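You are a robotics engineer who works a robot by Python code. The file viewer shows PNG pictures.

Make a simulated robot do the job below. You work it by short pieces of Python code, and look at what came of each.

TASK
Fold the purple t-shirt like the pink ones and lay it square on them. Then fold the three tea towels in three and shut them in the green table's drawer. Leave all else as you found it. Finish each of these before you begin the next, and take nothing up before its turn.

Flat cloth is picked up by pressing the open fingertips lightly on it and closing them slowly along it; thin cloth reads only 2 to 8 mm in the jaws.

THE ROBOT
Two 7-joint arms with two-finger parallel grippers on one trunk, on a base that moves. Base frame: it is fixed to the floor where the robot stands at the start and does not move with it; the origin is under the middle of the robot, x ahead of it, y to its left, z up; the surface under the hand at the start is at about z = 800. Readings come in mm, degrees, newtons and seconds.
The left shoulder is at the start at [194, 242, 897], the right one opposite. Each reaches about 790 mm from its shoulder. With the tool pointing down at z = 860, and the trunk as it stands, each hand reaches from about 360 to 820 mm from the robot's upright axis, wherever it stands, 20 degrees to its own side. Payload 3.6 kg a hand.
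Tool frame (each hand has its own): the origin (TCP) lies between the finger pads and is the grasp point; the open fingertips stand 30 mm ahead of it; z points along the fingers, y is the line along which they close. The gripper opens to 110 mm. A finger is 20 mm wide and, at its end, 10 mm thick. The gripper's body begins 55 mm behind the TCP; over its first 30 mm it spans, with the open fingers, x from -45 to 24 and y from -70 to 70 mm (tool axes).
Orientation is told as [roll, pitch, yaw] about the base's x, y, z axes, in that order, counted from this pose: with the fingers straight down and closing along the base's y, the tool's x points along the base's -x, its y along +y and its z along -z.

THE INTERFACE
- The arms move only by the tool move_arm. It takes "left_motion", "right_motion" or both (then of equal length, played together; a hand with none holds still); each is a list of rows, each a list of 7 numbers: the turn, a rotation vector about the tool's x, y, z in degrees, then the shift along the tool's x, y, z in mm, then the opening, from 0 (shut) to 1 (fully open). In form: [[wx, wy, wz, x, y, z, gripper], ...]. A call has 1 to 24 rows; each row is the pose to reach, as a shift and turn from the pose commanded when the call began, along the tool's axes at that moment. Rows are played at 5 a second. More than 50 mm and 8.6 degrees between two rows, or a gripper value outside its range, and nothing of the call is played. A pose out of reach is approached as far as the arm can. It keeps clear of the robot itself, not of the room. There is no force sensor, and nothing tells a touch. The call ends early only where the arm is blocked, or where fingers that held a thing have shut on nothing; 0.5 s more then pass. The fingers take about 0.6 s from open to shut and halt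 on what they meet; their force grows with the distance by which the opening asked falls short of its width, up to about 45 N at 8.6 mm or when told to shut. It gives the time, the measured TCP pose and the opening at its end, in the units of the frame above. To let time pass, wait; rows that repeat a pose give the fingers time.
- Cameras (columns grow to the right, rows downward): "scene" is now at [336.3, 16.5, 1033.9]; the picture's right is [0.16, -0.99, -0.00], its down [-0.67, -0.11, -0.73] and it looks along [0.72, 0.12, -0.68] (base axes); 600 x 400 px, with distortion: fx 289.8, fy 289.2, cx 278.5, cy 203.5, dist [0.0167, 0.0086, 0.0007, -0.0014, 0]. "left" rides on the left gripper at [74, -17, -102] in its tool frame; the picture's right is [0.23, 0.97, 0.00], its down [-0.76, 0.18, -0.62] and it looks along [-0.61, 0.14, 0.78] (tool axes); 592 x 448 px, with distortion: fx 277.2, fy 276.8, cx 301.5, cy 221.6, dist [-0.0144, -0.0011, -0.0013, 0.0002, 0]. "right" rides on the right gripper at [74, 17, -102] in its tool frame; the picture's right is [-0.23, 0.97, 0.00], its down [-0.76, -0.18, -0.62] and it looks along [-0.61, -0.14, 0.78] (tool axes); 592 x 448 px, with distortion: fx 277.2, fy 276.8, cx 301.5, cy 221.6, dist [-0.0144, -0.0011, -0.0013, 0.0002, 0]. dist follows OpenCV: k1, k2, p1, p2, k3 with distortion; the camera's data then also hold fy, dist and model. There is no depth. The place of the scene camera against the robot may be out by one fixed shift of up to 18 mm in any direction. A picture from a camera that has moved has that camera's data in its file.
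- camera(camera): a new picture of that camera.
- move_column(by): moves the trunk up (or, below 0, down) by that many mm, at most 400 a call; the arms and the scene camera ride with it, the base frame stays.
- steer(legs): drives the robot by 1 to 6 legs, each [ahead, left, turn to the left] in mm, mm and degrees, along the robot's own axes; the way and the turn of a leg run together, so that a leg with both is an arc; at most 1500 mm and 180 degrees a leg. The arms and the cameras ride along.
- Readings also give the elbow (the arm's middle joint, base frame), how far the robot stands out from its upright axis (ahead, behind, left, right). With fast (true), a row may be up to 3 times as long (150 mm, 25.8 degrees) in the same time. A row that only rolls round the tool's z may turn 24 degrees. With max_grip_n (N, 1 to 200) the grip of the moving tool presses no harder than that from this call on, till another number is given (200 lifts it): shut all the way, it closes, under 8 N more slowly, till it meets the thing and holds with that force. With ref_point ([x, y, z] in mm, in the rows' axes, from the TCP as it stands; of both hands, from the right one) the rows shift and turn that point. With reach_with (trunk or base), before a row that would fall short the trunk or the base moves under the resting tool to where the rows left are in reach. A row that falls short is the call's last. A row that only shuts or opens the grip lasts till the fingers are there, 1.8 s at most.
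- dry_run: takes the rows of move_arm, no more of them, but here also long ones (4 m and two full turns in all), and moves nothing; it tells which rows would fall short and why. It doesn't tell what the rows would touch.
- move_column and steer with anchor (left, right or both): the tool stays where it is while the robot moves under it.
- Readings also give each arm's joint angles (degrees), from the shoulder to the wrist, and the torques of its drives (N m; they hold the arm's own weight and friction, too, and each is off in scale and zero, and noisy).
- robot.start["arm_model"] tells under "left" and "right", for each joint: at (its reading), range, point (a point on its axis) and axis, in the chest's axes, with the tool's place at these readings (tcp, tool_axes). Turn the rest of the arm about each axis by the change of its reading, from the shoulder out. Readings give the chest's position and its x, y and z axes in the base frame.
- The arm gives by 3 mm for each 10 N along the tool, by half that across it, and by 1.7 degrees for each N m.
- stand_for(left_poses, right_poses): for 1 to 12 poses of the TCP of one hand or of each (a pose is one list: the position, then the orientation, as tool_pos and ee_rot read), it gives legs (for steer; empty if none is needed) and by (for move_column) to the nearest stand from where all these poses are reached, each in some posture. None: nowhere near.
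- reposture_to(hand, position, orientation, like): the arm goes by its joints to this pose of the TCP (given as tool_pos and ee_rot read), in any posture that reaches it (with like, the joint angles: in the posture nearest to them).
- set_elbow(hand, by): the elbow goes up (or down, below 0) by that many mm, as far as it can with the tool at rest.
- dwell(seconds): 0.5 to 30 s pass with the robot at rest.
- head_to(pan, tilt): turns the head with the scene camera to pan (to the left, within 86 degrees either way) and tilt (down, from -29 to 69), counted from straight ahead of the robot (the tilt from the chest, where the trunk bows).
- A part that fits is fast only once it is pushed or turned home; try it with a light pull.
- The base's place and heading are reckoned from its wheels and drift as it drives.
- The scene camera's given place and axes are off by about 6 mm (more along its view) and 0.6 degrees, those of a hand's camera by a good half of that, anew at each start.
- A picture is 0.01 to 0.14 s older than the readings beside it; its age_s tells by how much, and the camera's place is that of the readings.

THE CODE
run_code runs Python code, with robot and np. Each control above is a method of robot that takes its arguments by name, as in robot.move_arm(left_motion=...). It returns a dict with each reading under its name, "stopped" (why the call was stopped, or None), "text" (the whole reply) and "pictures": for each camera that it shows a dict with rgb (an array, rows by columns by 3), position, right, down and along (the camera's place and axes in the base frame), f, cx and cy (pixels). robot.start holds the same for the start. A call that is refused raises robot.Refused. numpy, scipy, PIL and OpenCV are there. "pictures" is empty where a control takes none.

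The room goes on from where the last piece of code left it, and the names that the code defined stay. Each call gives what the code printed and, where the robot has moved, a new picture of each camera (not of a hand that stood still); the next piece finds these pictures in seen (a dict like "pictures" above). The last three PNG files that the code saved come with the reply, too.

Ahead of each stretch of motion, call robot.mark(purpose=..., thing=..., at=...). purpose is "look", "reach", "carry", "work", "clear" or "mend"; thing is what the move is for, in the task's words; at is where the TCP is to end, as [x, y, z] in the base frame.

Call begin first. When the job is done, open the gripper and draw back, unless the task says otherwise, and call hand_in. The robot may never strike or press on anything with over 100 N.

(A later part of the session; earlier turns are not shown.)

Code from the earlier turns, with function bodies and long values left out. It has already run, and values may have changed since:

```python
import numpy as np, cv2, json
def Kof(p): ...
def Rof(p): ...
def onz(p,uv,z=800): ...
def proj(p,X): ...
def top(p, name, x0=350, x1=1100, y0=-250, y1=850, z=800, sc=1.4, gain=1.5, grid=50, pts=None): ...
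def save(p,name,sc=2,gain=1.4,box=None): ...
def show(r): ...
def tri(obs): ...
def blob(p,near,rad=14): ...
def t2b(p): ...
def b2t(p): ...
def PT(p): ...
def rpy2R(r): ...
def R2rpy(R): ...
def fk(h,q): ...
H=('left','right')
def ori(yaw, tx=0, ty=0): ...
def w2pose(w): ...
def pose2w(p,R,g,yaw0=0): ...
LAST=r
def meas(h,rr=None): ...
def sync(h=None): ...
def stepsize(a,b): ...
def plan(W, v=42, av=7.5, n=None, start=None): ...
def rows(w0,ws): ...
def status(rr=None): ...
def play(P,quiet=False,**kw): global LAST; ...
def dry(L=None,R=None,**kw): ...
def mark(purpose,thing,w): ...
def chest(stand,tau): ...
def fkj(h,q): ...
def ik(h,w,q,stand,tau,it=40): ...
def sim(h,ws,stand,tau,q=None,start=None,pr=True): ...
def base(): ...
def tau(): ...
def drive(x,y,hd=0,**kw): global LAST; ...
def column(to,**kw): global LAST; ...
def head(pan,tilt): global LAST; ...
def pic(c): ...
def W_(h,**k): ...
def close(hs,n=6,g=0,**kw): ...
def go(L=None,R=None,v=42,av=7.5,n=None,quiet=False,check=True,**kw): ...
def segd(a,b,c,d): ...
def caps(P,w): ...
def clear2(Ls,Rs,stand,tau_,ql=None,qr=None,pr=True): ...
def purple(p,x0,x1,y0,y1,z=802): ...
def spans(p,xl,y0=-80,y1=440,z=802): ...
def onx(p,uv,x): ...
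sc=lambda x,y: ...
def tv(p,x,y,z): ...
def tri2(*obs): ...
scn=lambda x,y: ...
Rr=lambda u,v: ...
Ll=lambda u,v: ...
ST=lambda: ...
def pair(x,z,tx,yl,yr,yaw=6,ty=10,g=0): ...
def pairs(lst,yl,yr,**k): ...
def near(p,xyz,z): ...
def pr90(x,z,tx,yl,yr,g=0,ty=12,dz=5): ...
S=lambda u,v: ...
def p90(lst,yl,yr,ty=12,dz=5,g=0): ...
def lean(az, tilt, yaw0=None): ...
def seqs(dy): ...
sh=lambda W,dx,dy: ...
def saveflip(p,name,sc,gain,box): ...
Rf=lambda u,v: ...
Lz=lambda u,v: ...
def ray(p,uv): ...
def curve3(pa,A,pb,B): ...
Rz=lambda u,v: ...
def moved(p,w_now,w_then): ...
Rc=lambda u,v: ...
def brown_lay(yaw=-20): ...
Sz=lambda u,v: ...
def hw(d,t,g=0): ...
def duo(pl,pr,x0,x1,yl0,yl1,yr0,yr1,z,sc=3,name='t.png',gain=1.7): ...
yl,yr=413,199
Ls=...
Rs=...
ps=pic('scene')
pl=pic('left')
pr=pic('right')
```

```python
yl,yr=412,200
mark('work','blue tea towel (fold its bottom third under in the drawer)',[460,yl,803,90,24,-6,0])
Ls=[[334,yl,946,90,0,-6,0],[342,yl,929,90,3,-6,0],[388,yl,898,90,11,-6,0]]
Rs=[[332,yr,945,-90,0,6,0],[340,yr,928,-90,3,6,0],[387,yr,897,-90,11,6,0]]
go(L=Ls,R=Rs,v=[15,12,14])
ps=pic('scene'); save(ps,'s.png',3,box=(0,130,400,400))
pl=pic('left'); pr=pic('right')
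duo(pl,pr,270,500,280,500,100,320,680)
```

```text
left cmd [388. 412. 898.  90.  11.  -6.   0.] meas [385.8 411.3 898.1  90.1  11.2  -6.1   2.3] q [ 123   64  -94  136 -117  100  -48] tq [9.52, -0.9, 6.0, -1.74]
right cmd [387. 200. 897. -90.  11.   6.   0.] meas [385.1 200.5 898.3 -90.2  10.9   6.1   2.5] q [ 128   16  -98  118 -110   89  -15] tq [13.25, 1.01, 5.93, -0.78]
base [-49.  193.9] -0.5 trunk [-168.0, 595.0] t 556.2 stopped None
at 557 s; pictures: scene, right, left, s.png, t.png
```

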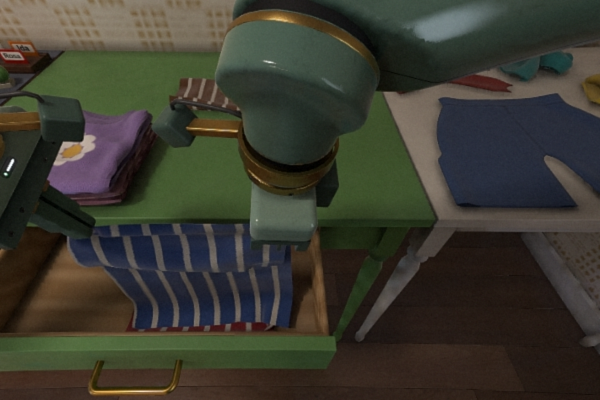

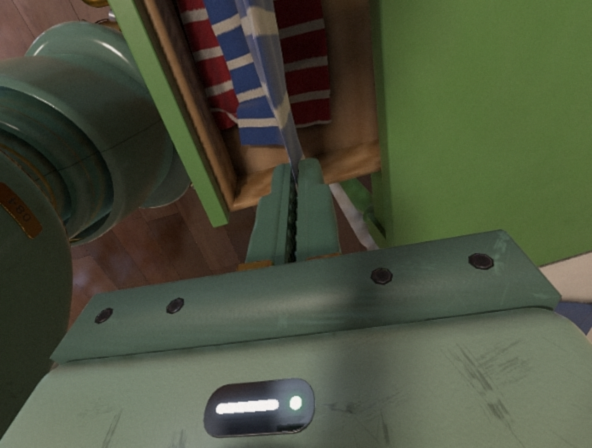

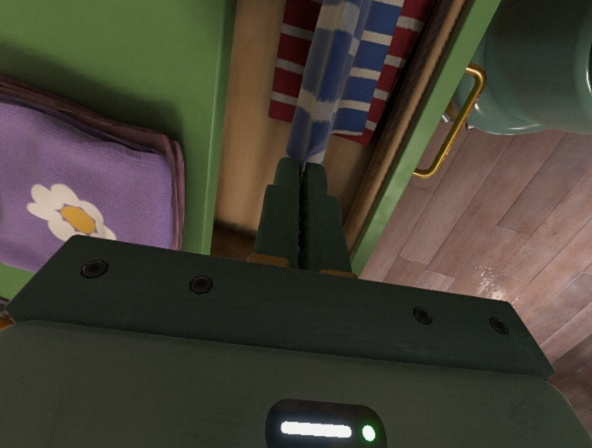

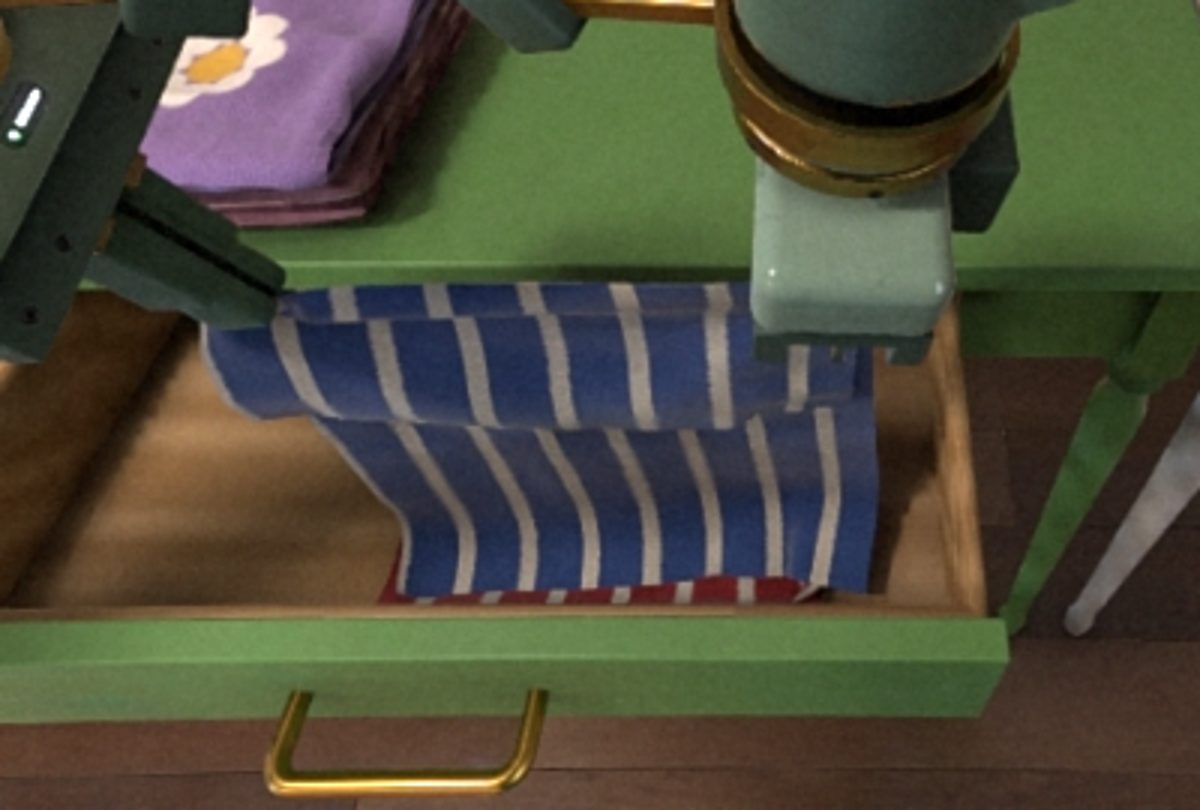

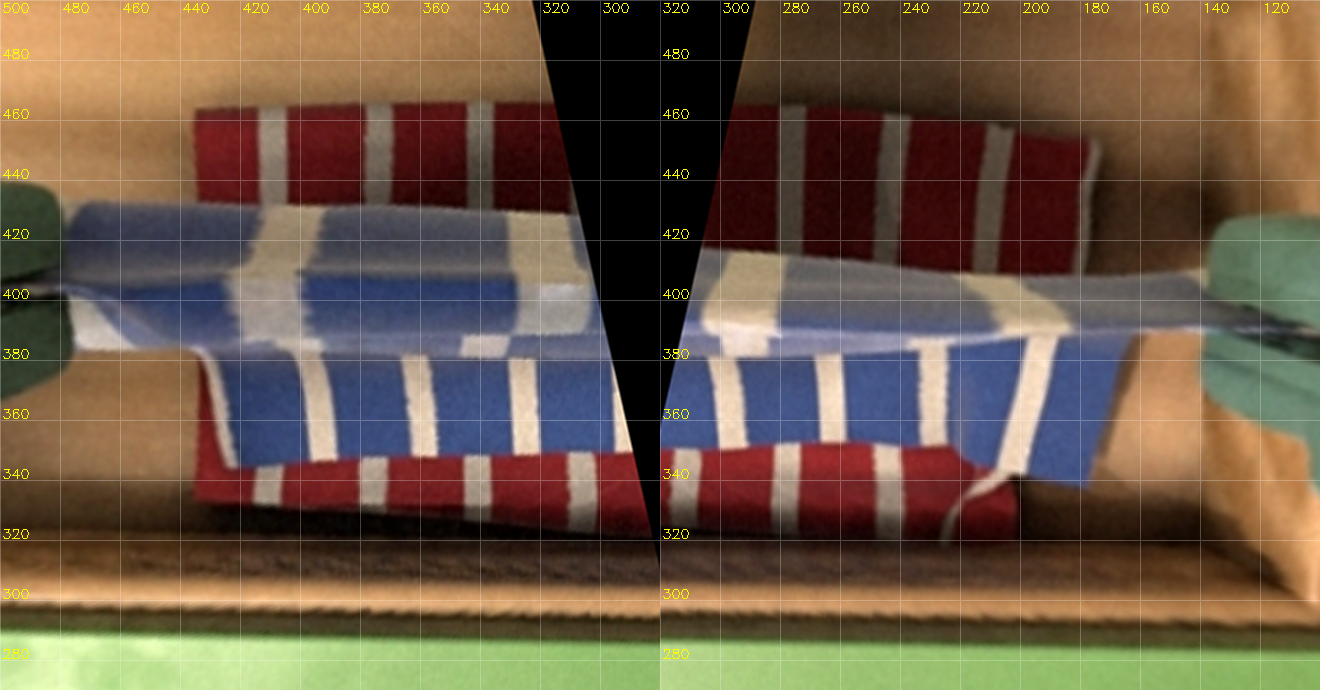

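```python
Ls=[[428,yl,856,90,19,-6,0],[461,yl,808,90,24,-6,0],[458,yl,788,90,24,-6,0],[430,yl,764,90,19,-6,0],[398,yl,736,90,15,-5,0],[380,yl,714,90,14,-5,0]]
Rs=[[428,yr,857,-90,19,6,0],[460,yr,811,-90,24,6,0],[457,yr,792,-90,24,6,0],[429,yr,768,-90,19,6,0],[397,yr,741,-90,15,5,0],[380,yr,719,-90,14,5,0]]
go(L=Ls,R=Rs,v=[18,16,10,14,14,12])
ps=pic('scene'); save(ps,'s.png',3,box=(0,130,400,400))
pl=pic('left'); pr=pic('right')
duo(pl,pr,290,520,280,500,100,320,686)
```

```text
left cmd [380. 412. 714.  90.  14.  -5.   0.] meas [378.9 411.2 714.6  90.   14.5  -5.3   2.3] q [  99   62 -110  136 -149   79  -30] tq [8.67, 2.37, 5.32, 1.7]
right cmd [380. 200. 719. -90.  14.   5.   0.] meas [379.3 200.4 719.2 -89.9  14.5   5.3   2.5] q [ 110    9 -116  117 -138   78    4] tq [13.44, 0.74, 5.73, 1.7]
base [-48.9 194. ] -0.5 trunk [-168.0, 595.0] t 561.6 stopped None
at 562 s; pictures: scene, right, left, s.png, t.png
```

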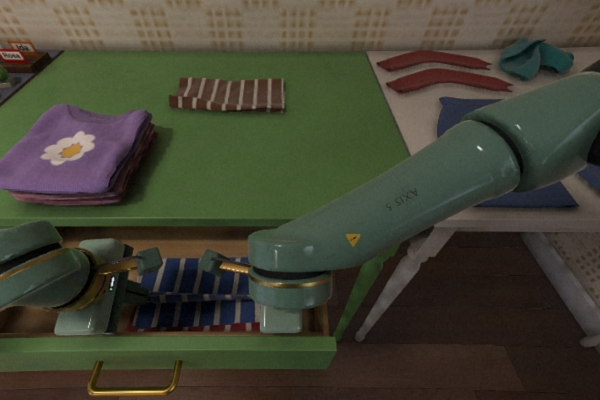

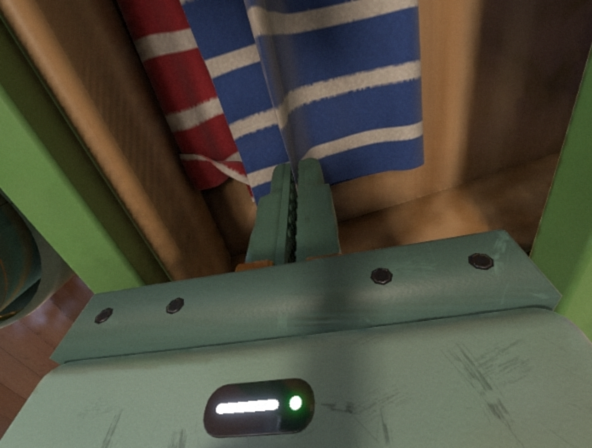

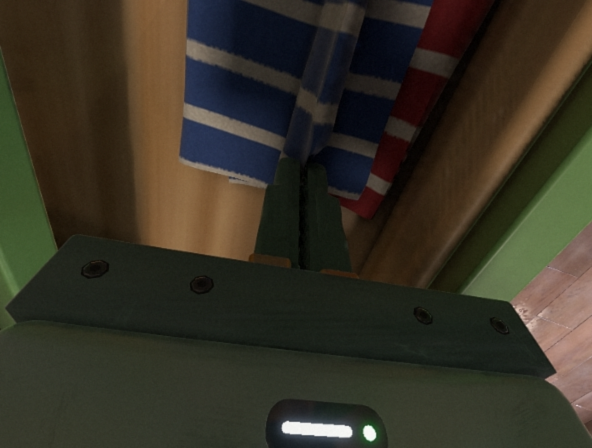

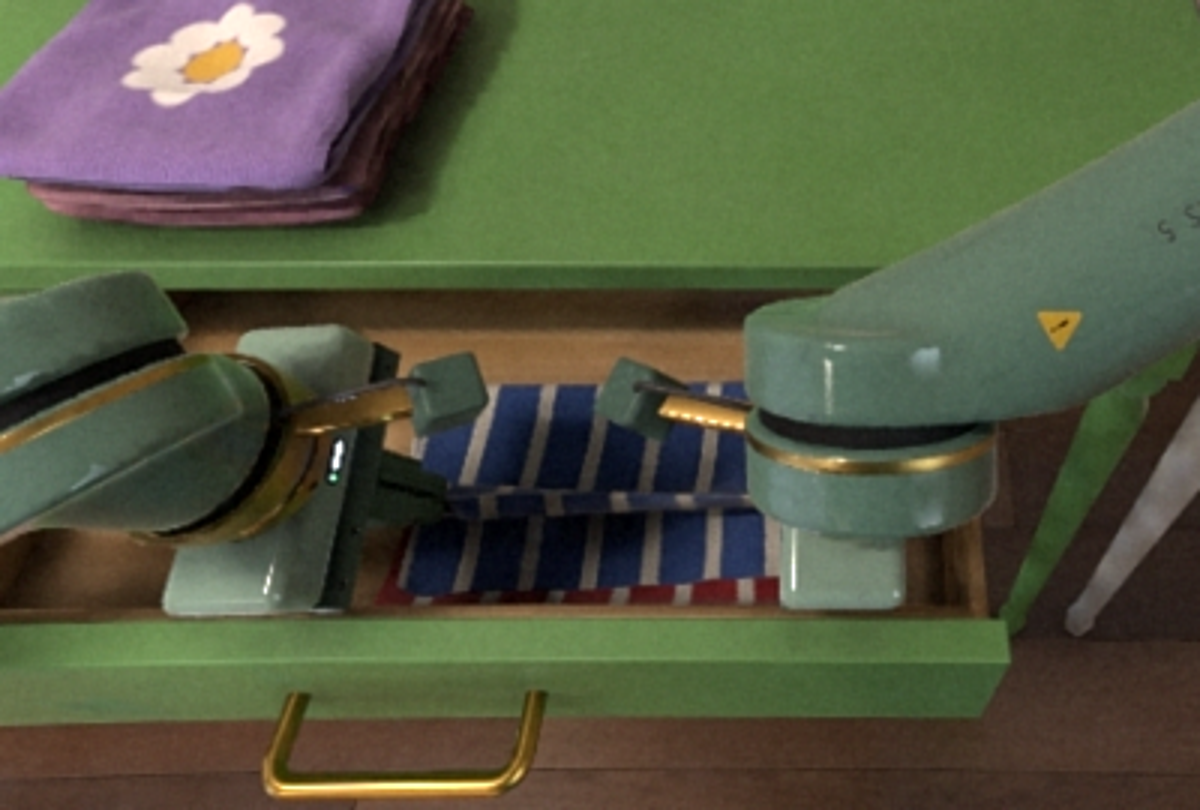

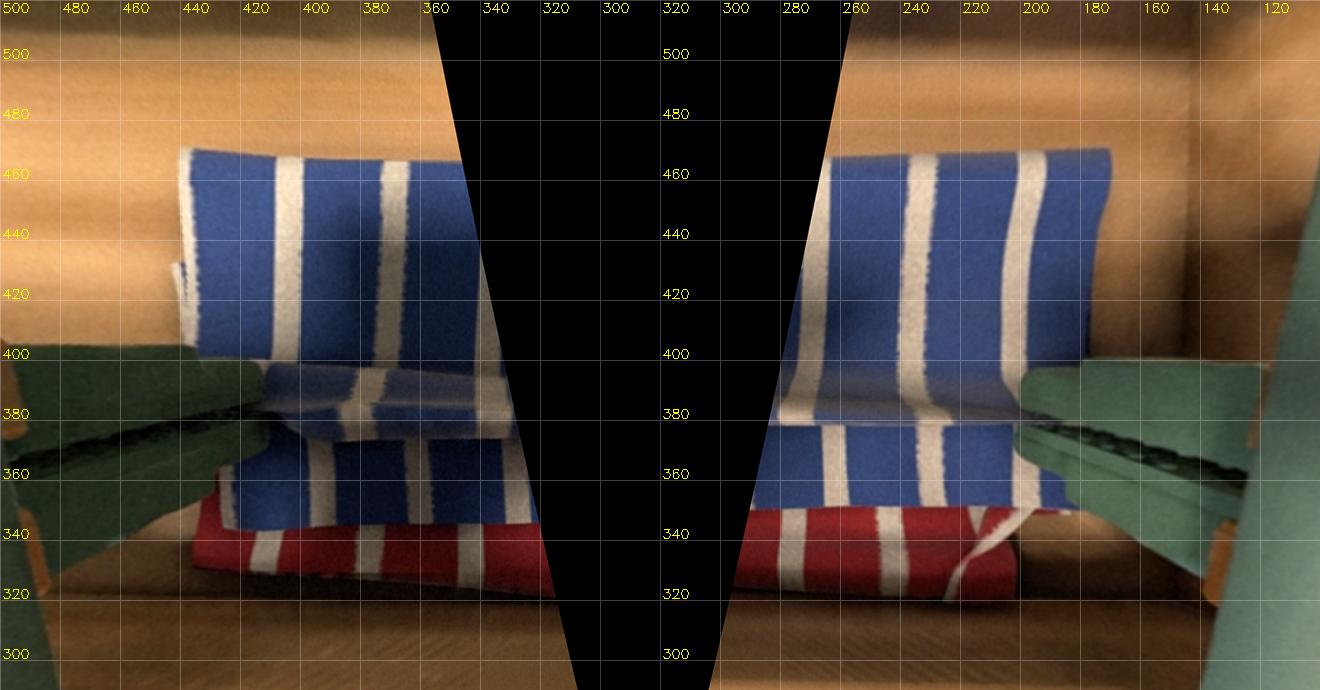

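```python
go(L=[[373,yl,713,90,17,-5,0],[372,yl,714,90,17,-5,14]],R=[[372,yr,718,-90,17,5,0],[371,yr,719,-90,17,5,14]],n=[2,2],quiet=True)
mark('clear','blue tea towel',[410,yl,850,90,8,-8,36])
go(L=[[367,yl,742,90,13,-5,17],[372,yl,790,90,9,-6,24],[410,yl-3,865,90,9,-7,34]],R=[[366,yr,747,-90,13,5,17],[372,yr,795,-90,9,6,24],[410,yr,870,-90,9,7,34]],v=[15,28,40])
ps=pic('scene'); save(ps,'s.png',3,box=(0,130,400,400))
pl=pic('left'); pr=pic('right')
duo(pl,pr,300,500,270,480,130,340,686)
```

```text
left cmd [410. 409. 865.  90.   9.  -7.  34.] meas [408.9 409.4 864.8  89.9   9.1  -6.8  34.4] q [ 120   62  -98  131 -118   95  -49] tq [9.76, -0.49, 6.59, -1.06]
right cmd [410. 200. 870. -90.   9.   7.  34.] meas [409.5 200.6 870.3 -90.2   9.3   7.   33.8] q [ 125   16 -101  113 -111   86  -18] tq [14.15, 0.19, 6.8, -0.23]
base [-49.  193.9] -0.5 trunk [-168.0, 595.0] t 565.1 stopped None
at 565 s; pictures: scene, right, left, s.png, t.png
```

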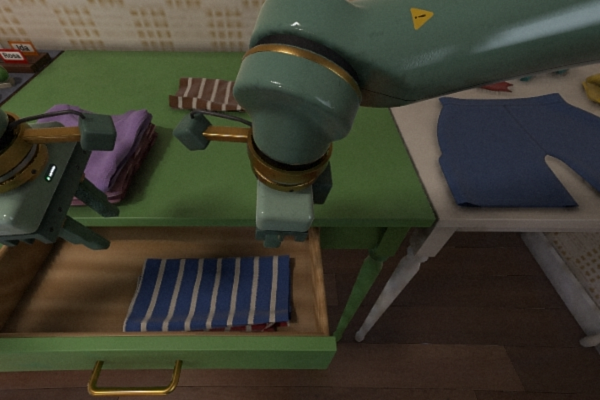

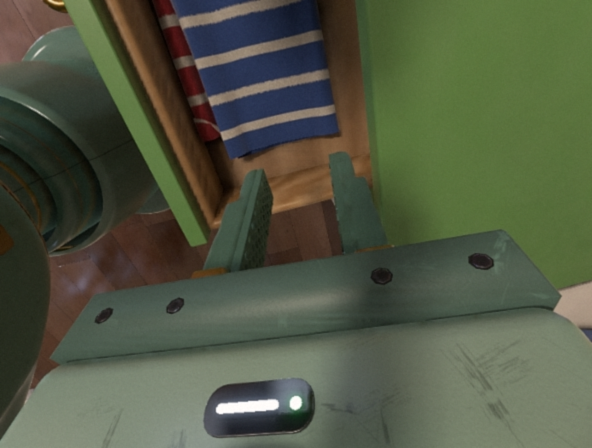

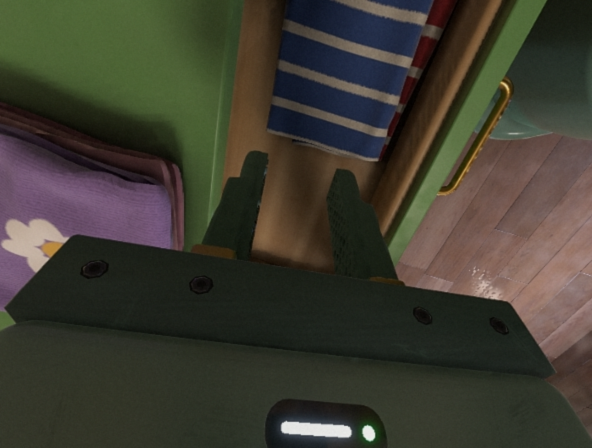

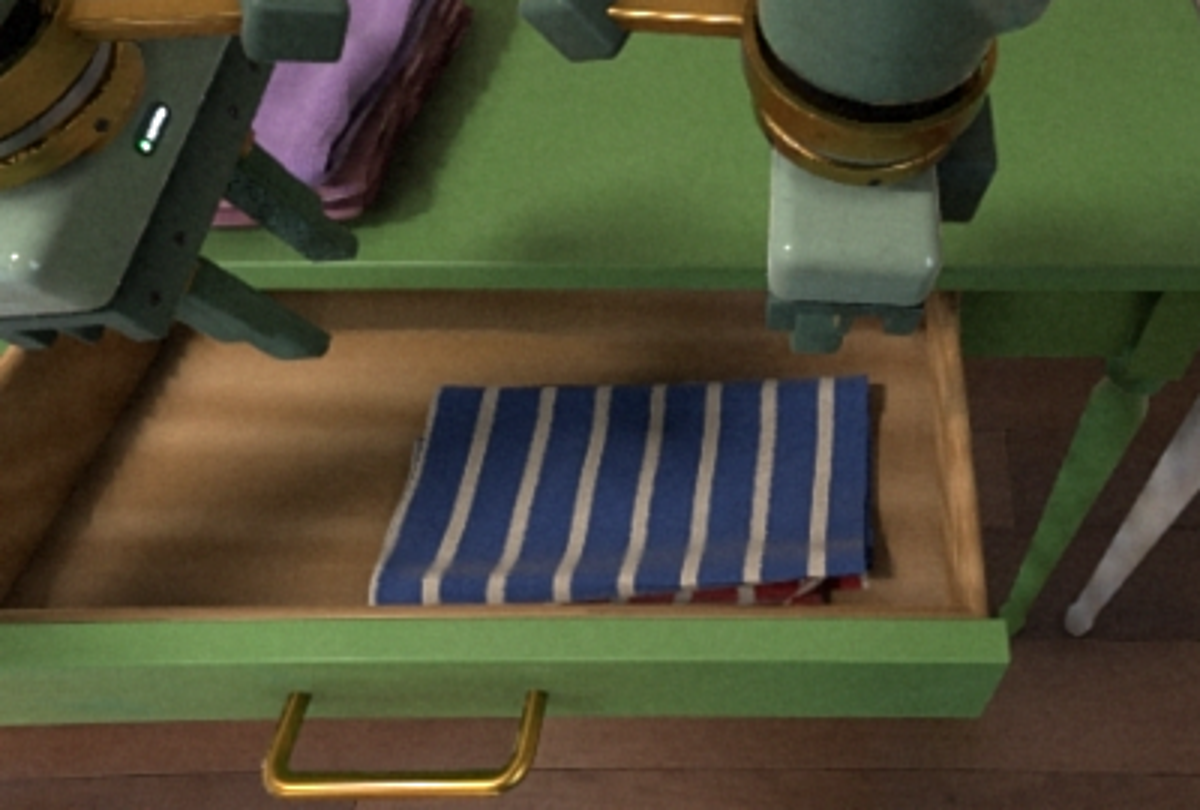

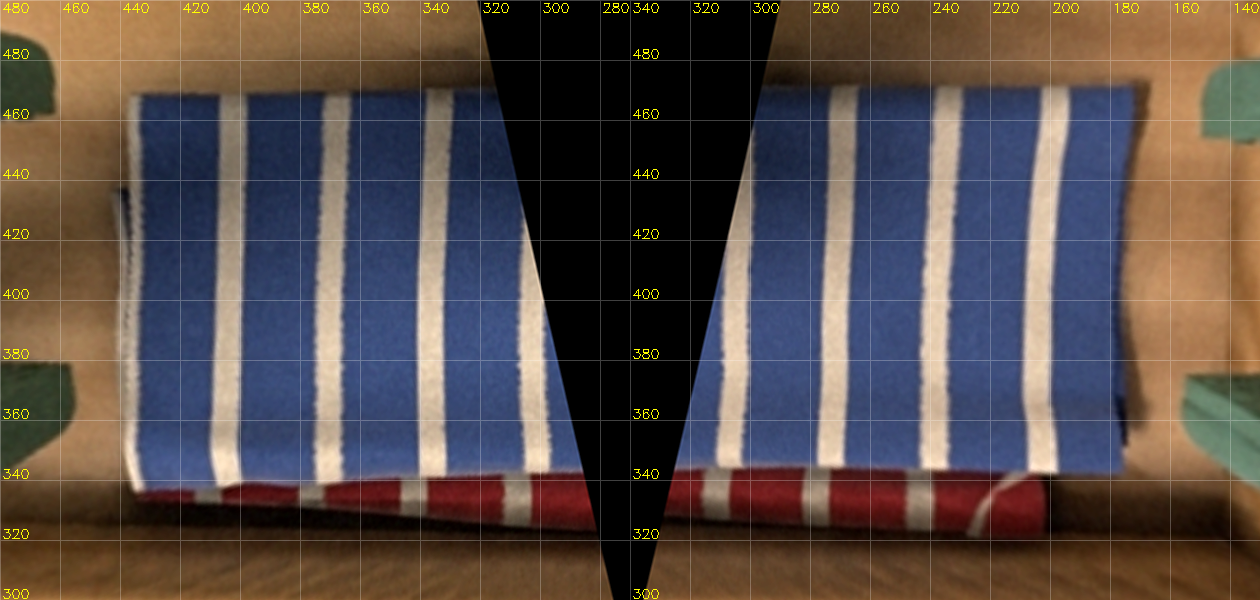

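```python
for tx in (14,20):
  Ls=[[700,400,900,90,tx,-7,34],[818,418,800,90,tx,-7,34],[815,410,930,90,tx+4,-7,0],[750,396,1062,90,tx+4,-7,0]]
  Rs=[[700,200,900,-90,tx,7,34],[805,202,805,-90,tx,7,34],[810,195,930,-90,tx+4,7,0],[750,180,1062,-90,tx+4,7,0]]
  for st in [(40,290,0),(60,290,0),(40,250,0),(60,250,0)]:
    print(tx,end=' '); clear2(Ls,Rs,st,tau())
print({k:v for k,v in LAST.items() if 'stand' in k or 'out' in k})
save(pr,'r.png',3,box=(0,0,296,300),gain=1.8); save(pl,'l.png',3,box=(296,0,592,300),gain=1.8)
print(pr['position'],pl['position'],ST())
```

```text
14 (40, 290, 0) 168.0 [(0, 0, 35, 254, 495, 500), (2, 0, 52, 210, 603, 599), (0, 0, 50, 202, 594, 594), (0, 0, 51, 213, 571, 570)]
14 (60, 290, 0) 168.0 [(0, 0, 35, 249, 476, 481), (0, 0, 52, 240, 585, 580), (0, 0, 50, 225, 575, 575), (0, 0, 51, 227, 553, 552)]
14 (40, 250, 0) 168.0 [(0, 0, 35, 236, 488, 511), (0, 4, 52, 181, 601, 603), (0, 0, 50, 156, 589, 603), (0, 0, 51, 188, 565, 579)]
14 (60, 250, 0) 168.0 [(0, 0, 35, 232, 469, 493), (0, 0, 52, 214, 581, 590), (0, 0, 50, 199, 570, 584), (0, 0, 51, 204, 547, 561)]
20 (40, 290, 0) 168.0 [(0, 0, 35, 250, 473, 478), (0, 0, 52, 243, 584, 578), (0, 0, 49, 229, 572, 572), (0, 0, 50, 231, 549, 548)]
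20 (60, 290, 0) 168.0 [(0, 0, 35, 241, 454, 459), (0, 0, 52, 257, 564, 559), (0, 0, 49, 243, 553, 553), (0, 0, 50, 237, 531, 530)]
20 (40, 250, 0) 168.0 [(0, 0, 35, 233, 466, 490), (0, 0, 52, 218, 579, 588), (0, 0, 49, 204, 567, 582), (0, 0, 50, 209, 542, 557)]
20 (60, 250, 0) 168.0 [(0, 0, 35, 225, 446, 471), (0, 0, 52, 234, 559, 569), (0, 0, 49, 219, 547, 563), (0, 0, 50, 216, 524, 539)]
{"left joints allow a turn about the tool's z of": [130.0, -250.0], "right joints allow a turn about the tool's z of": [220.0, -150.0], 'stands out': [500.0, 290.0, 570.0, 360.0]}
[ 405.   257.5 1011.2] [ 404.9  352.1 1004.9] (np.float64(-48.95668928982075), np.float64(193.941466875395), np.float64(-0.5))
at 565 s; pictures: r.png, l.png
```

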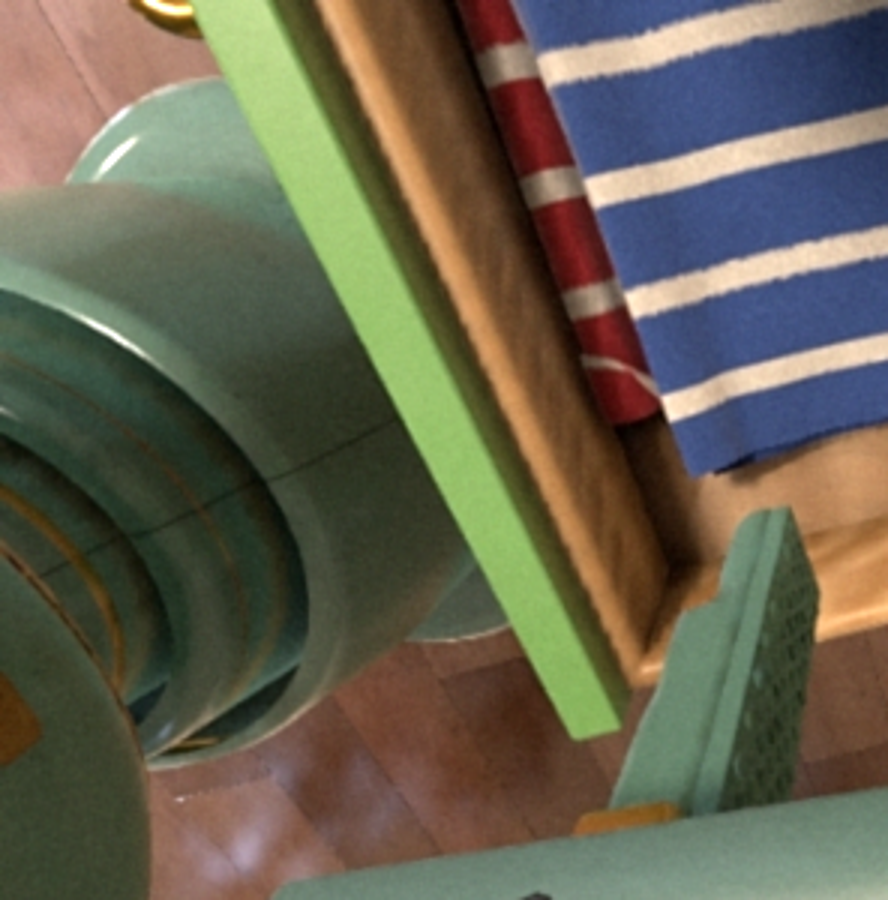

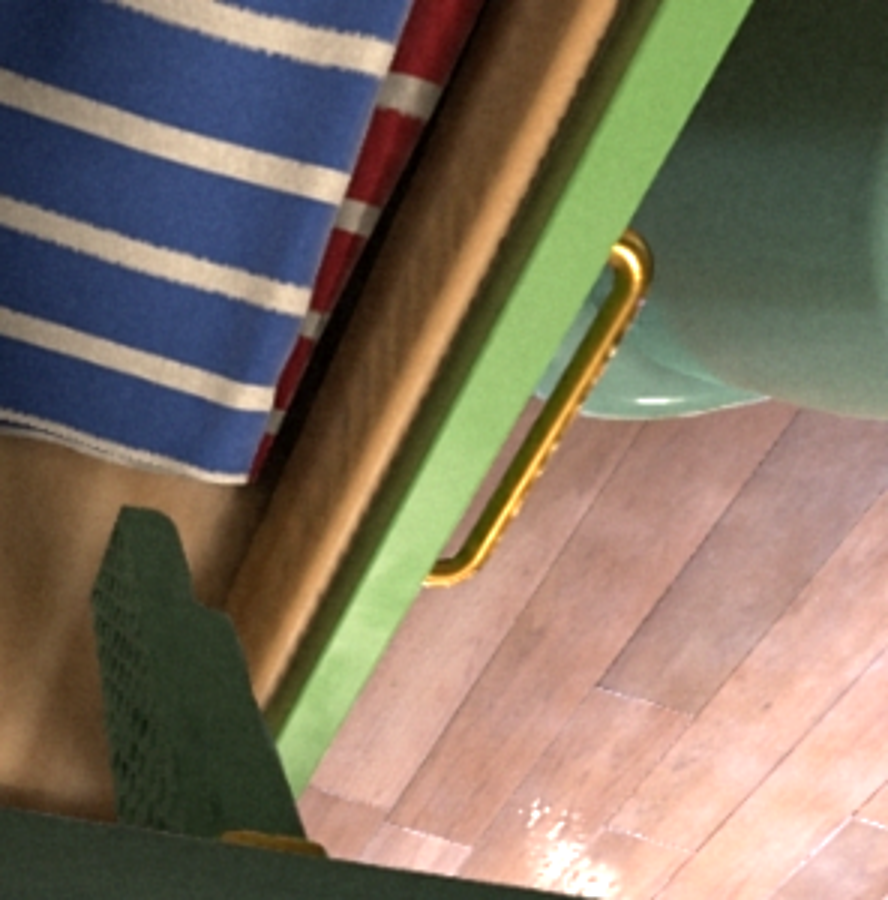

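```python
o=np.array(pr['position'])
for uv in [(130,141),(105,153),(88,161),(45,180),(15,192)]:
    q=onx(pr,uv,100); d=q-o; t=(193-o[1])/d[1]; print(uv,np.round(o+t*d), 'ahead',round((o+t*d)[0]+49))
```

```text
(130, 141) [110. 193. 407.] ahead 159
(105, 153) [ 93. 193. 477.] ahead 142
(88, 161) [ 81. 193. 515.] ahead 130
(45, 180) [ 50. 193. 580.] ahead 99
(15, 192) [ 23. 193. 607.] ahead 72
at 565 s; pictures: none, as the robot has not moved
```

```python
mark('reach','brown tea towel',[818,418,800,90,17,-7,34])
go(L=[[520,365,885,90,12,-7,34],[700,330,858,90,17,-7,34]],R=[[520,153,890,-90,12,7,34],[690,116,863,-90,17,7,34]],v=45,quiet=True)
drive(46,280)
pl=pic('left'); pr=pic('right')
duo(pl,pr,750,970,320,480,140,300,799,sc=3.5,gain=1.4)
ps=pic('scene'); save(ps,'s.png',2)
```

```text
left cmd [791.5 423.2 858.5  90.6  17.1  -6.6  34. ] meas [791.5 423.2 858.5  90.6  17.1  -6.6  34.4] q [ 112   16  -97   50 -111   84  -80] tq [18.32, 0.33, 5.57, -0.6]
right cmd [783.5 208.7 863.6 -89.3  16.9   7.1  34. ] meas [783.5 208.7 863.6 -89.3  16.9   7.1  33.8] q [ 115    8 -105   48 -103   80  -74] tq [20.1, 0.22, 5.23, 0.05]
base [ 43.  275.1] 0.3 trunk [-167.0, 596.0] t 569.8 stopped None
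at 570 s; pictures: scene, right, left, t.png, s.png
```

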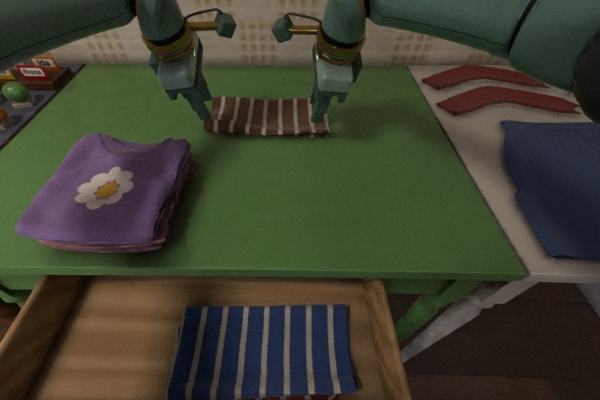

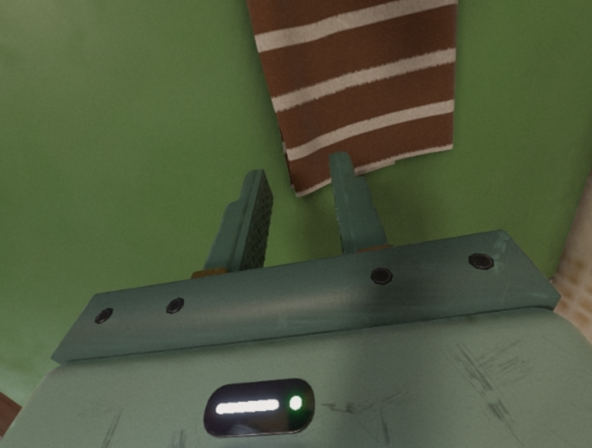

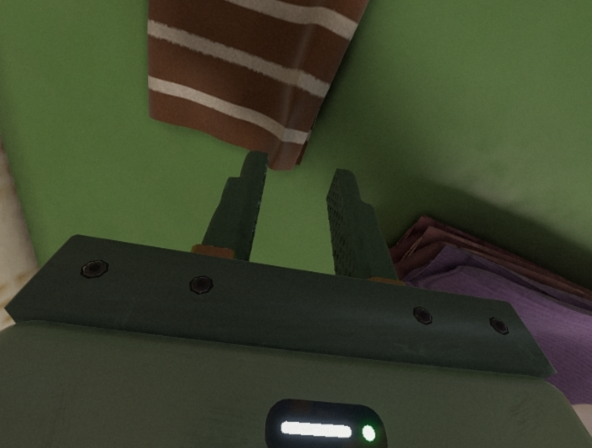

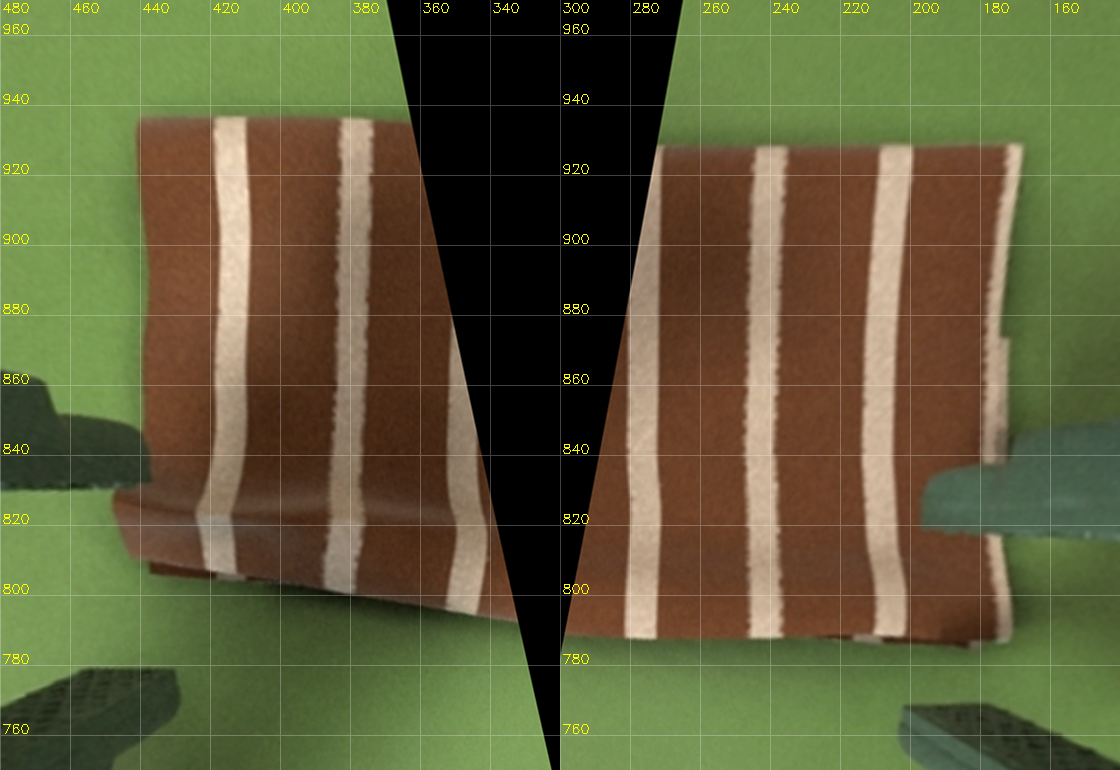

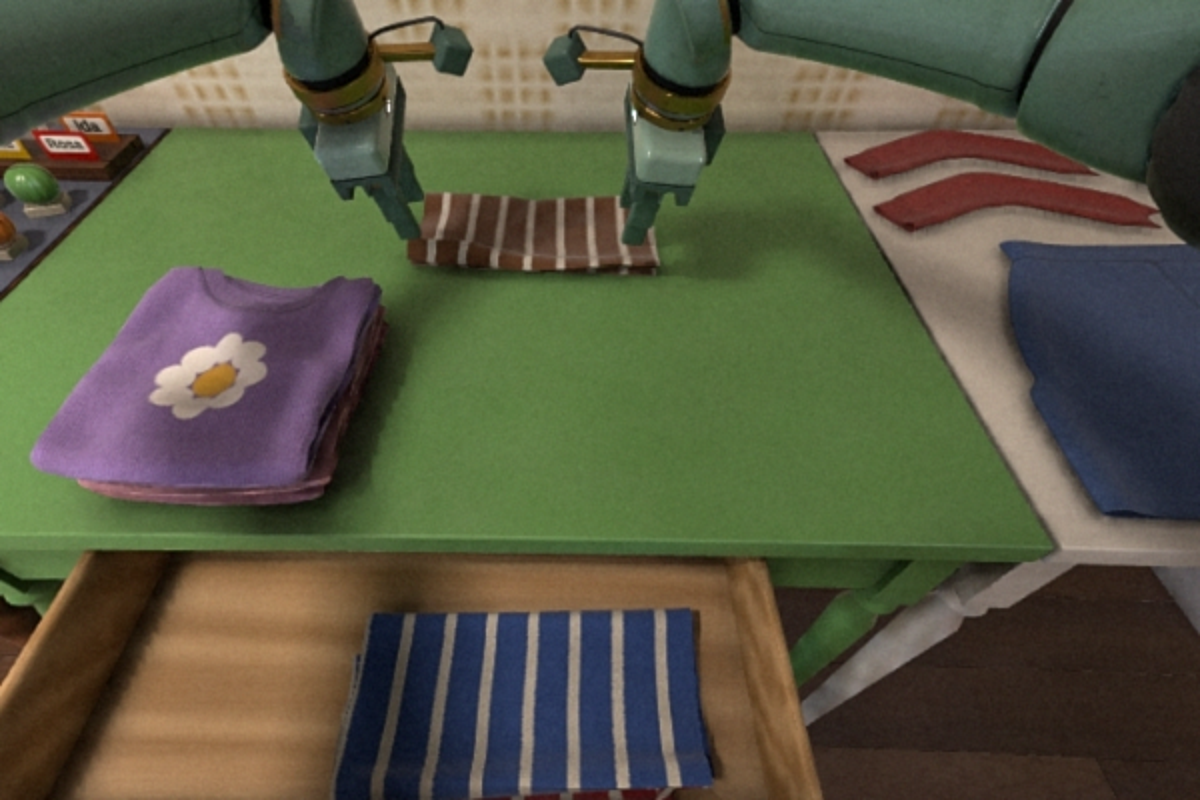

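```python
go(L=[[810,417,822,90,17,-6,35],[817,416,803,90,17,-6,35]],R=[[792,201,827,-90,17,6,33],[798,200,807.5,-90,17,6,33]],v=[22,9],quiet=True)
close(H,n=5)
if min(meas('left')[6],meas('right')[6])>1.5:
    mark('mend','brown tea towel (even out its thirds)',[780,370,812,90,20,-6,0])
    go(L=[[822,415,860,90,20,-6,0],[815,412,935,90,21,-6,0]],R=[[810,200,865,-90,20,6,0],[810,197,938,-90,21,6,0]],v=24)
ps=pic('scene'); save(ps,'s.png',4,box=(140,0,420,180))
```

```text
left cmd [817. 416. 803.  90.  17.  -6.   0.] meas [817.5 415.5 803.6  89.9  16.9  -6.2   2.1] q [ 105    6  -96   28 -109   80  -90] tq [19.24, 0.57, 3.83, -0.3]
right cmd [798.  200.  807.5 -90.   17.    6.    0. ] meas [798.3 200.5 807.4 -90.1  16.7   6.1   1.9] q [ 109    4 -105   38 -103   76  -77] tq [21.29, -0.33, 4.35, -0.18]
base [ 43.  275.1] 0.3 trunk [-167.0, 596.0] t 578.7 stopped None
left cmd [815. 412. 935.  90.  21.  -6.   0.] meas [815.  412.  935.1  89.9  21.   -6.1   2.1] q [ 118   10  -97   39 -110   88  -87] tq [19.22, 0.82, 4.95, -1.07]
right cmd [810. 197. 938. -90.  21.   6.   0.] meas [810.  197.6 937.7 -89.8  21.    6.1   1.9] q [ 121    3 -105   36 -102   86  -83] tq [20.36, 0.06, 4.13, -0.29]
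base [ 43.  275.1] 0.3 trunk [-167.0, 596.0] t 580.9 stopped None
at 581 s; pictures: scene, right, left, s.png
```

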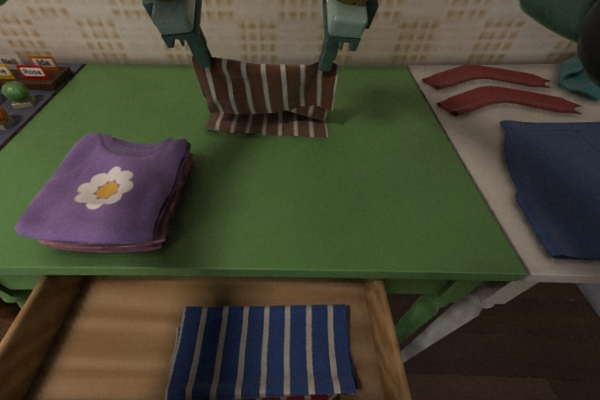

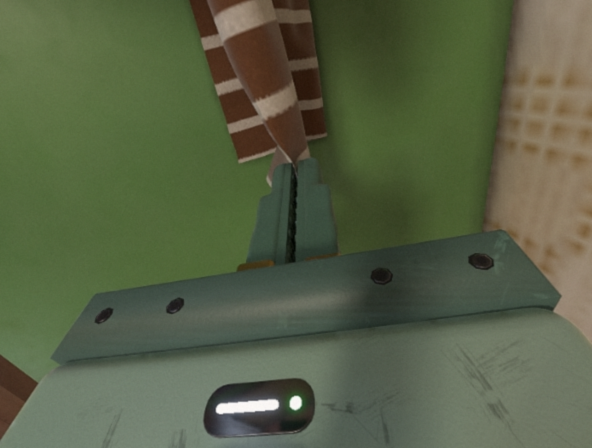

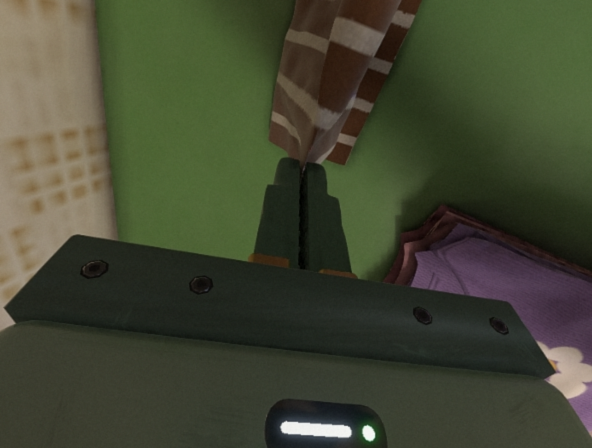

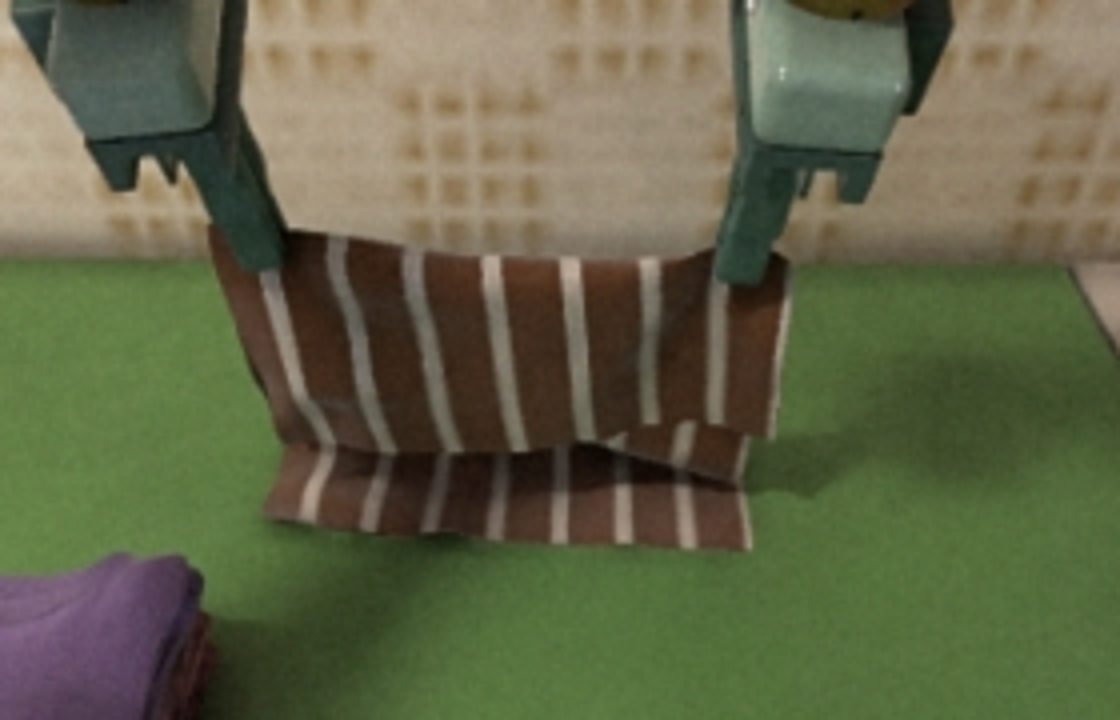

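```python
Ls=[[795,404,1005,90,22,-6,0],[752,385,1080,90,20,-6,0],[620,370,1085,90,10,-6,0],[560,368,1085,90,6,-6,0]]
Rs=[[792,188,1008,-90,22,6,0],[750,168,1083,-90,20,6,0],[620,152,1088,-90,10,6,0],[560,150,1088,-90,6,6,0]]
go(L=Ls,R=Rs,v=[26,26,30,20])
robot.dwell(seconds=0.6)
ps=pic('scene'); save(ps,'s.png',3,box=(100,0,500,290),gain=1.7)
```

```text
left cmd [ 560.  368. 1085.   90.    6.   -6.    0.] meas [ 559.7  367.6 1085.2   89.9    6.    -5.9    2.1] q [ 142   26  -91   89 -102  119  -65] tq [12.85, 1.29, 6.18, -3.38]
right cmd [ 560.  150. 1088.  -90.    6.    6.    0.] meas [ 559.8  150.1 1087.7  -90.2    6.2    6.2    1.9] q [ 149   32 -101   92  -93  113  -67] tq [13.12, -1.83, 5.53, -2.12]
base [ 43.  275.1] 0.3 trunk [-167.0, 596.0] t 585.2 stopped None
at 586 s; pictures: scene, right, left, s.png
```

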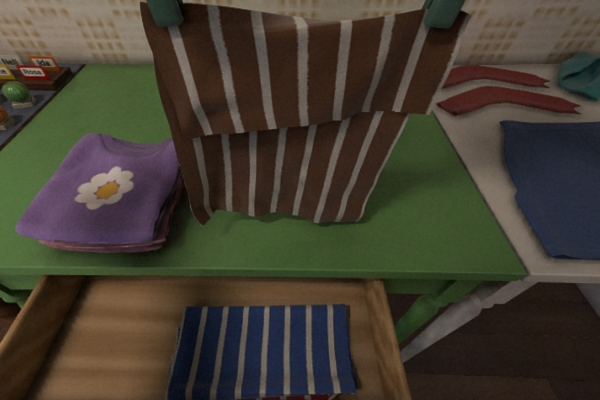

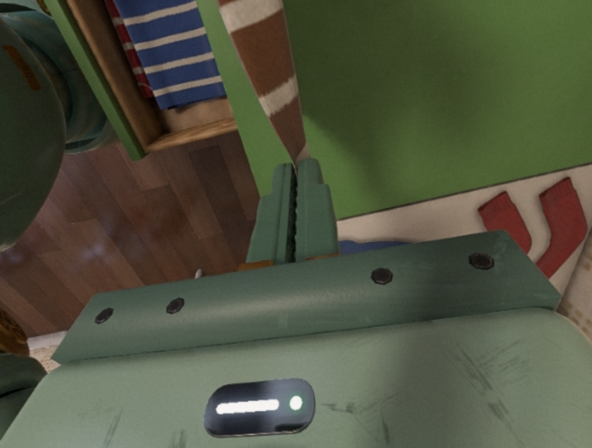

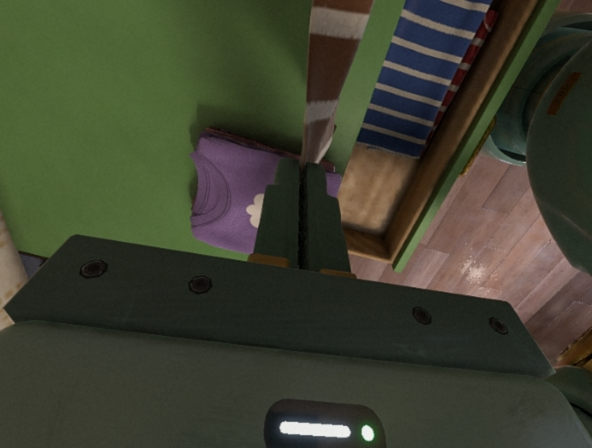

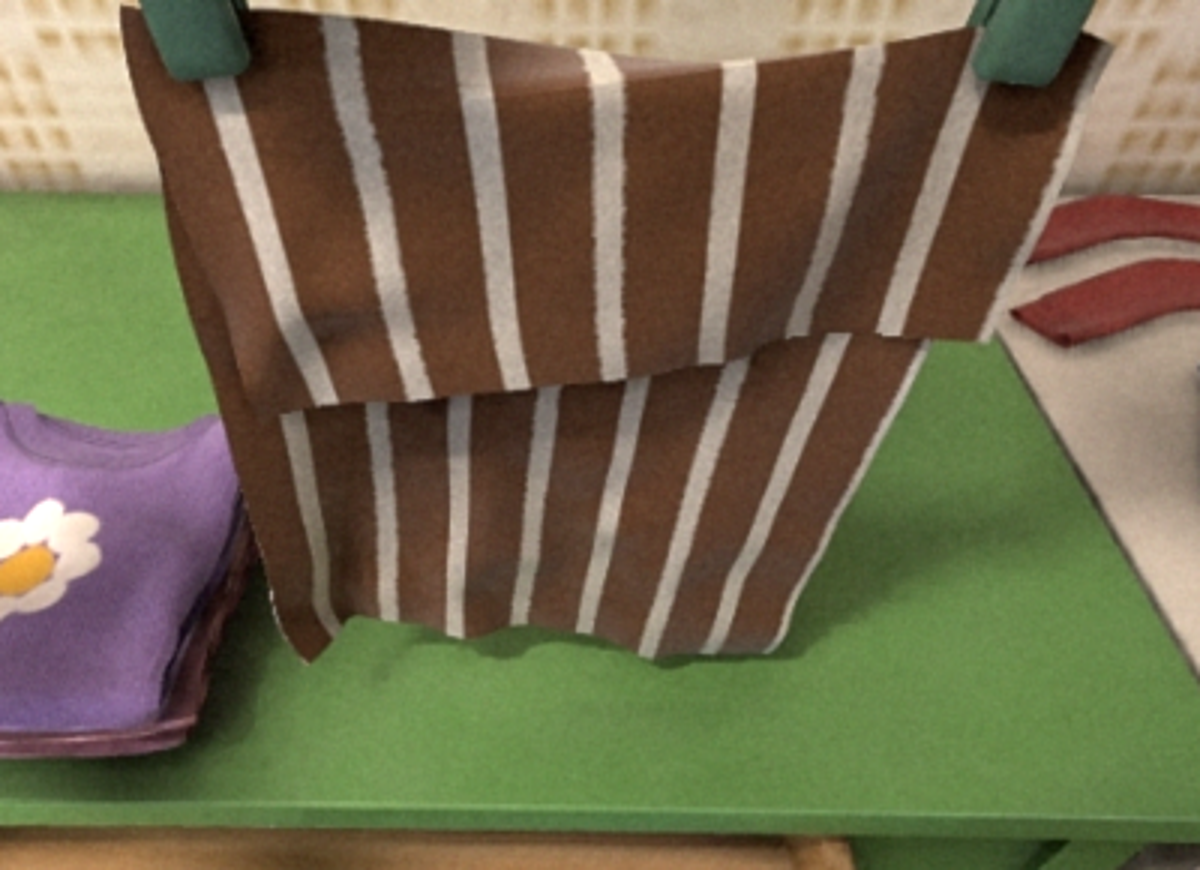

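```python
def P3(u,v): return (100+u/3,v/3)
for n_,uv in [('fold L',(245,8)),('fold mid',(605,52)),('fold R',(975,28)),('A L',(322,406)),('A 2',(415,400)),('A mid',(612,380)),('A 3',(795,337)),('A R',(888,335)),('A RR',(985,342)),('hem L',(335,632)),('hem 2',(388,620)),('hem mid',(520,625)),('hem 3',(648,657)),('hem R',(712,653)),('hem RR',(770,652)),('tipL',(210,80)),('tipR',(1010,86))]:
    print(n_,[onx(ps,P3(*uv),x) for x in (535,550,565)])
# distance from stripe pitch (34.5 mm)
for n_,a,b in [('A L',(322,406),(415,400)),('A mid',(515,389),(712,364)),('A R',(795,337),(888,335))]:
    print(n_,[round(float(np.linalg.norm(onx(ps,P3(*a),x)-onx(ps,P3(*b),x))),1) for x in (535,550,565)])
```

```text
fold L [array([ 535. ,  351.7, 1108.9]), array([ 550. ,  356. , 1104.8]), array([ 565. ,  360.4, 1100.6])]
fold mid [array([ 535. ,  261.2, 1100. ]), array([ 550. ,  260.2, 1095.3]), array([ 565. ,  259.3, 1090.6])]
fold R [array([ 535. ,  168.2, 1104.9]), array([ 550. ,  161.8, 1100.4]), array([ 565. ,  155.4, 1096. ])]
A L [array([535. , 355.8, 988.3]), array([550. , 360.4, 977.1]), array([565. , 364.9, 965.8])]
A 2 [array([535. , 322.2, 991.2]), array([550. , 324.8, 980.1]), array([565. , 327.4, 969. ])]
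A mid [array([ 535. ,  252.6, 1000. ]), array([550. , 251.2, 989.4]), array([565. , 249.7, 978.8])]
A 3 [array([ 535. ,  192.9, 1017.1]), array([ 550. ,  188. , 1007.5]), array([565. , 183. , 997.9])]
A R [array([ 535. ,  162.4, 1017.8]), array([ 550. ,  155.7, 1008.3]), array([565. , 148.9, 998.8])]
A RR [array([ 535. ,  129.5, 1015.2]), array([ 550. ,  120.9, 1005.5]), array([565. , 112.2, 995.8])]
hem L [array([535. , 374.2, 857.9]), array([550. , 379.9, 839. ]), array([565. , 385.5, 820.1])]
hem 2 [array([535. , 348. , 867.1]), array([550. , 352.1, 848.7]), array([565. , 356.2, 830.4])]
hem mid [array([535. , 286.6, 863.8]), array([550. , 287.1, 845.3]), array([565. , 287.6, 826.8])]
hem 3 [array([535. , 224.2, 839.3]), array([550. , 221. , 819.4]), array([565. , 217.9, 799.4])]
hem R [array([535. , 193.4, 842.9]), array([550. , 188.4, 823.1]), array([565. , 183.5, 803.4])]
hem RR [array([535. , 165.4, 843.9]), array([550. , 158.9, 824.2]), array([565. , 152.3, 804.5])]
tipL [array([ 535. ,  365.2, 1092.8]), array([ 550. ,  370.3, 1087.7]), array([ 565. ,  375.4, 1082.6])]
tipR [array([ 535. ,  153.8, 1091.7]), array([ 550. ,  146.5, 1086.5]), array([ 565. ,  139.3, 1081.3])]
A L [33.7, 35.7, 37.7]
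A mid [68.4, 72.5, 76.5]
A R [30.5, 32.3, 34.1]
at 586 s; pictures: none, as the robot has not moved
```

```python
yl,yr=368,150
Lp=[(530,1058,4),(514,1041,4),(532,1027,6),(575,997,9),(660,912,14),(728,843,18),(752,812,20)]
Rp=[(530,1088,4),(514,1073,4),(532,1060,6),(575,1030,9),(662,943,14),(745,860,18),(780,817,20)]
Ls=[[x,yl,z,90,t,-6,0] for x,z,t in Lp]; Rs=[[x,yr,z,-90,t,6,0] for x,z,t in Rp]
go(L=Ls,R=Rs,v=[18,13,12,18,24,22,14])
ps=pic('scene'); top(ps,'t.png',460,860,60,480,z=802,sc=2.4,grid=20)
```

```text
left cmd [752. 368. 812.  90.  20.  -6.   0.] meas [751.9 368.1 812.7  90.1  20.   -5.8   2.1] q [ 108   18  -98   68 -120   78  -59] tq [17.67, 1.18, 6.97, -0.17]
right cmd [780. 150. 817. -90.  20.   6.   0.] meas [779.9 151.  816.7 -89.9  19.9   6.2   1.9] q [ 112   19 -105   61 -109   72  -66] tq [20.26, 0.23, 5.59, 0.28]
base [ 43.  275.1] 0.3 trunk [-167.0, 596.0] t 595.8 stopped None
at 596 s; pictures: scene, right, left, t.png
```

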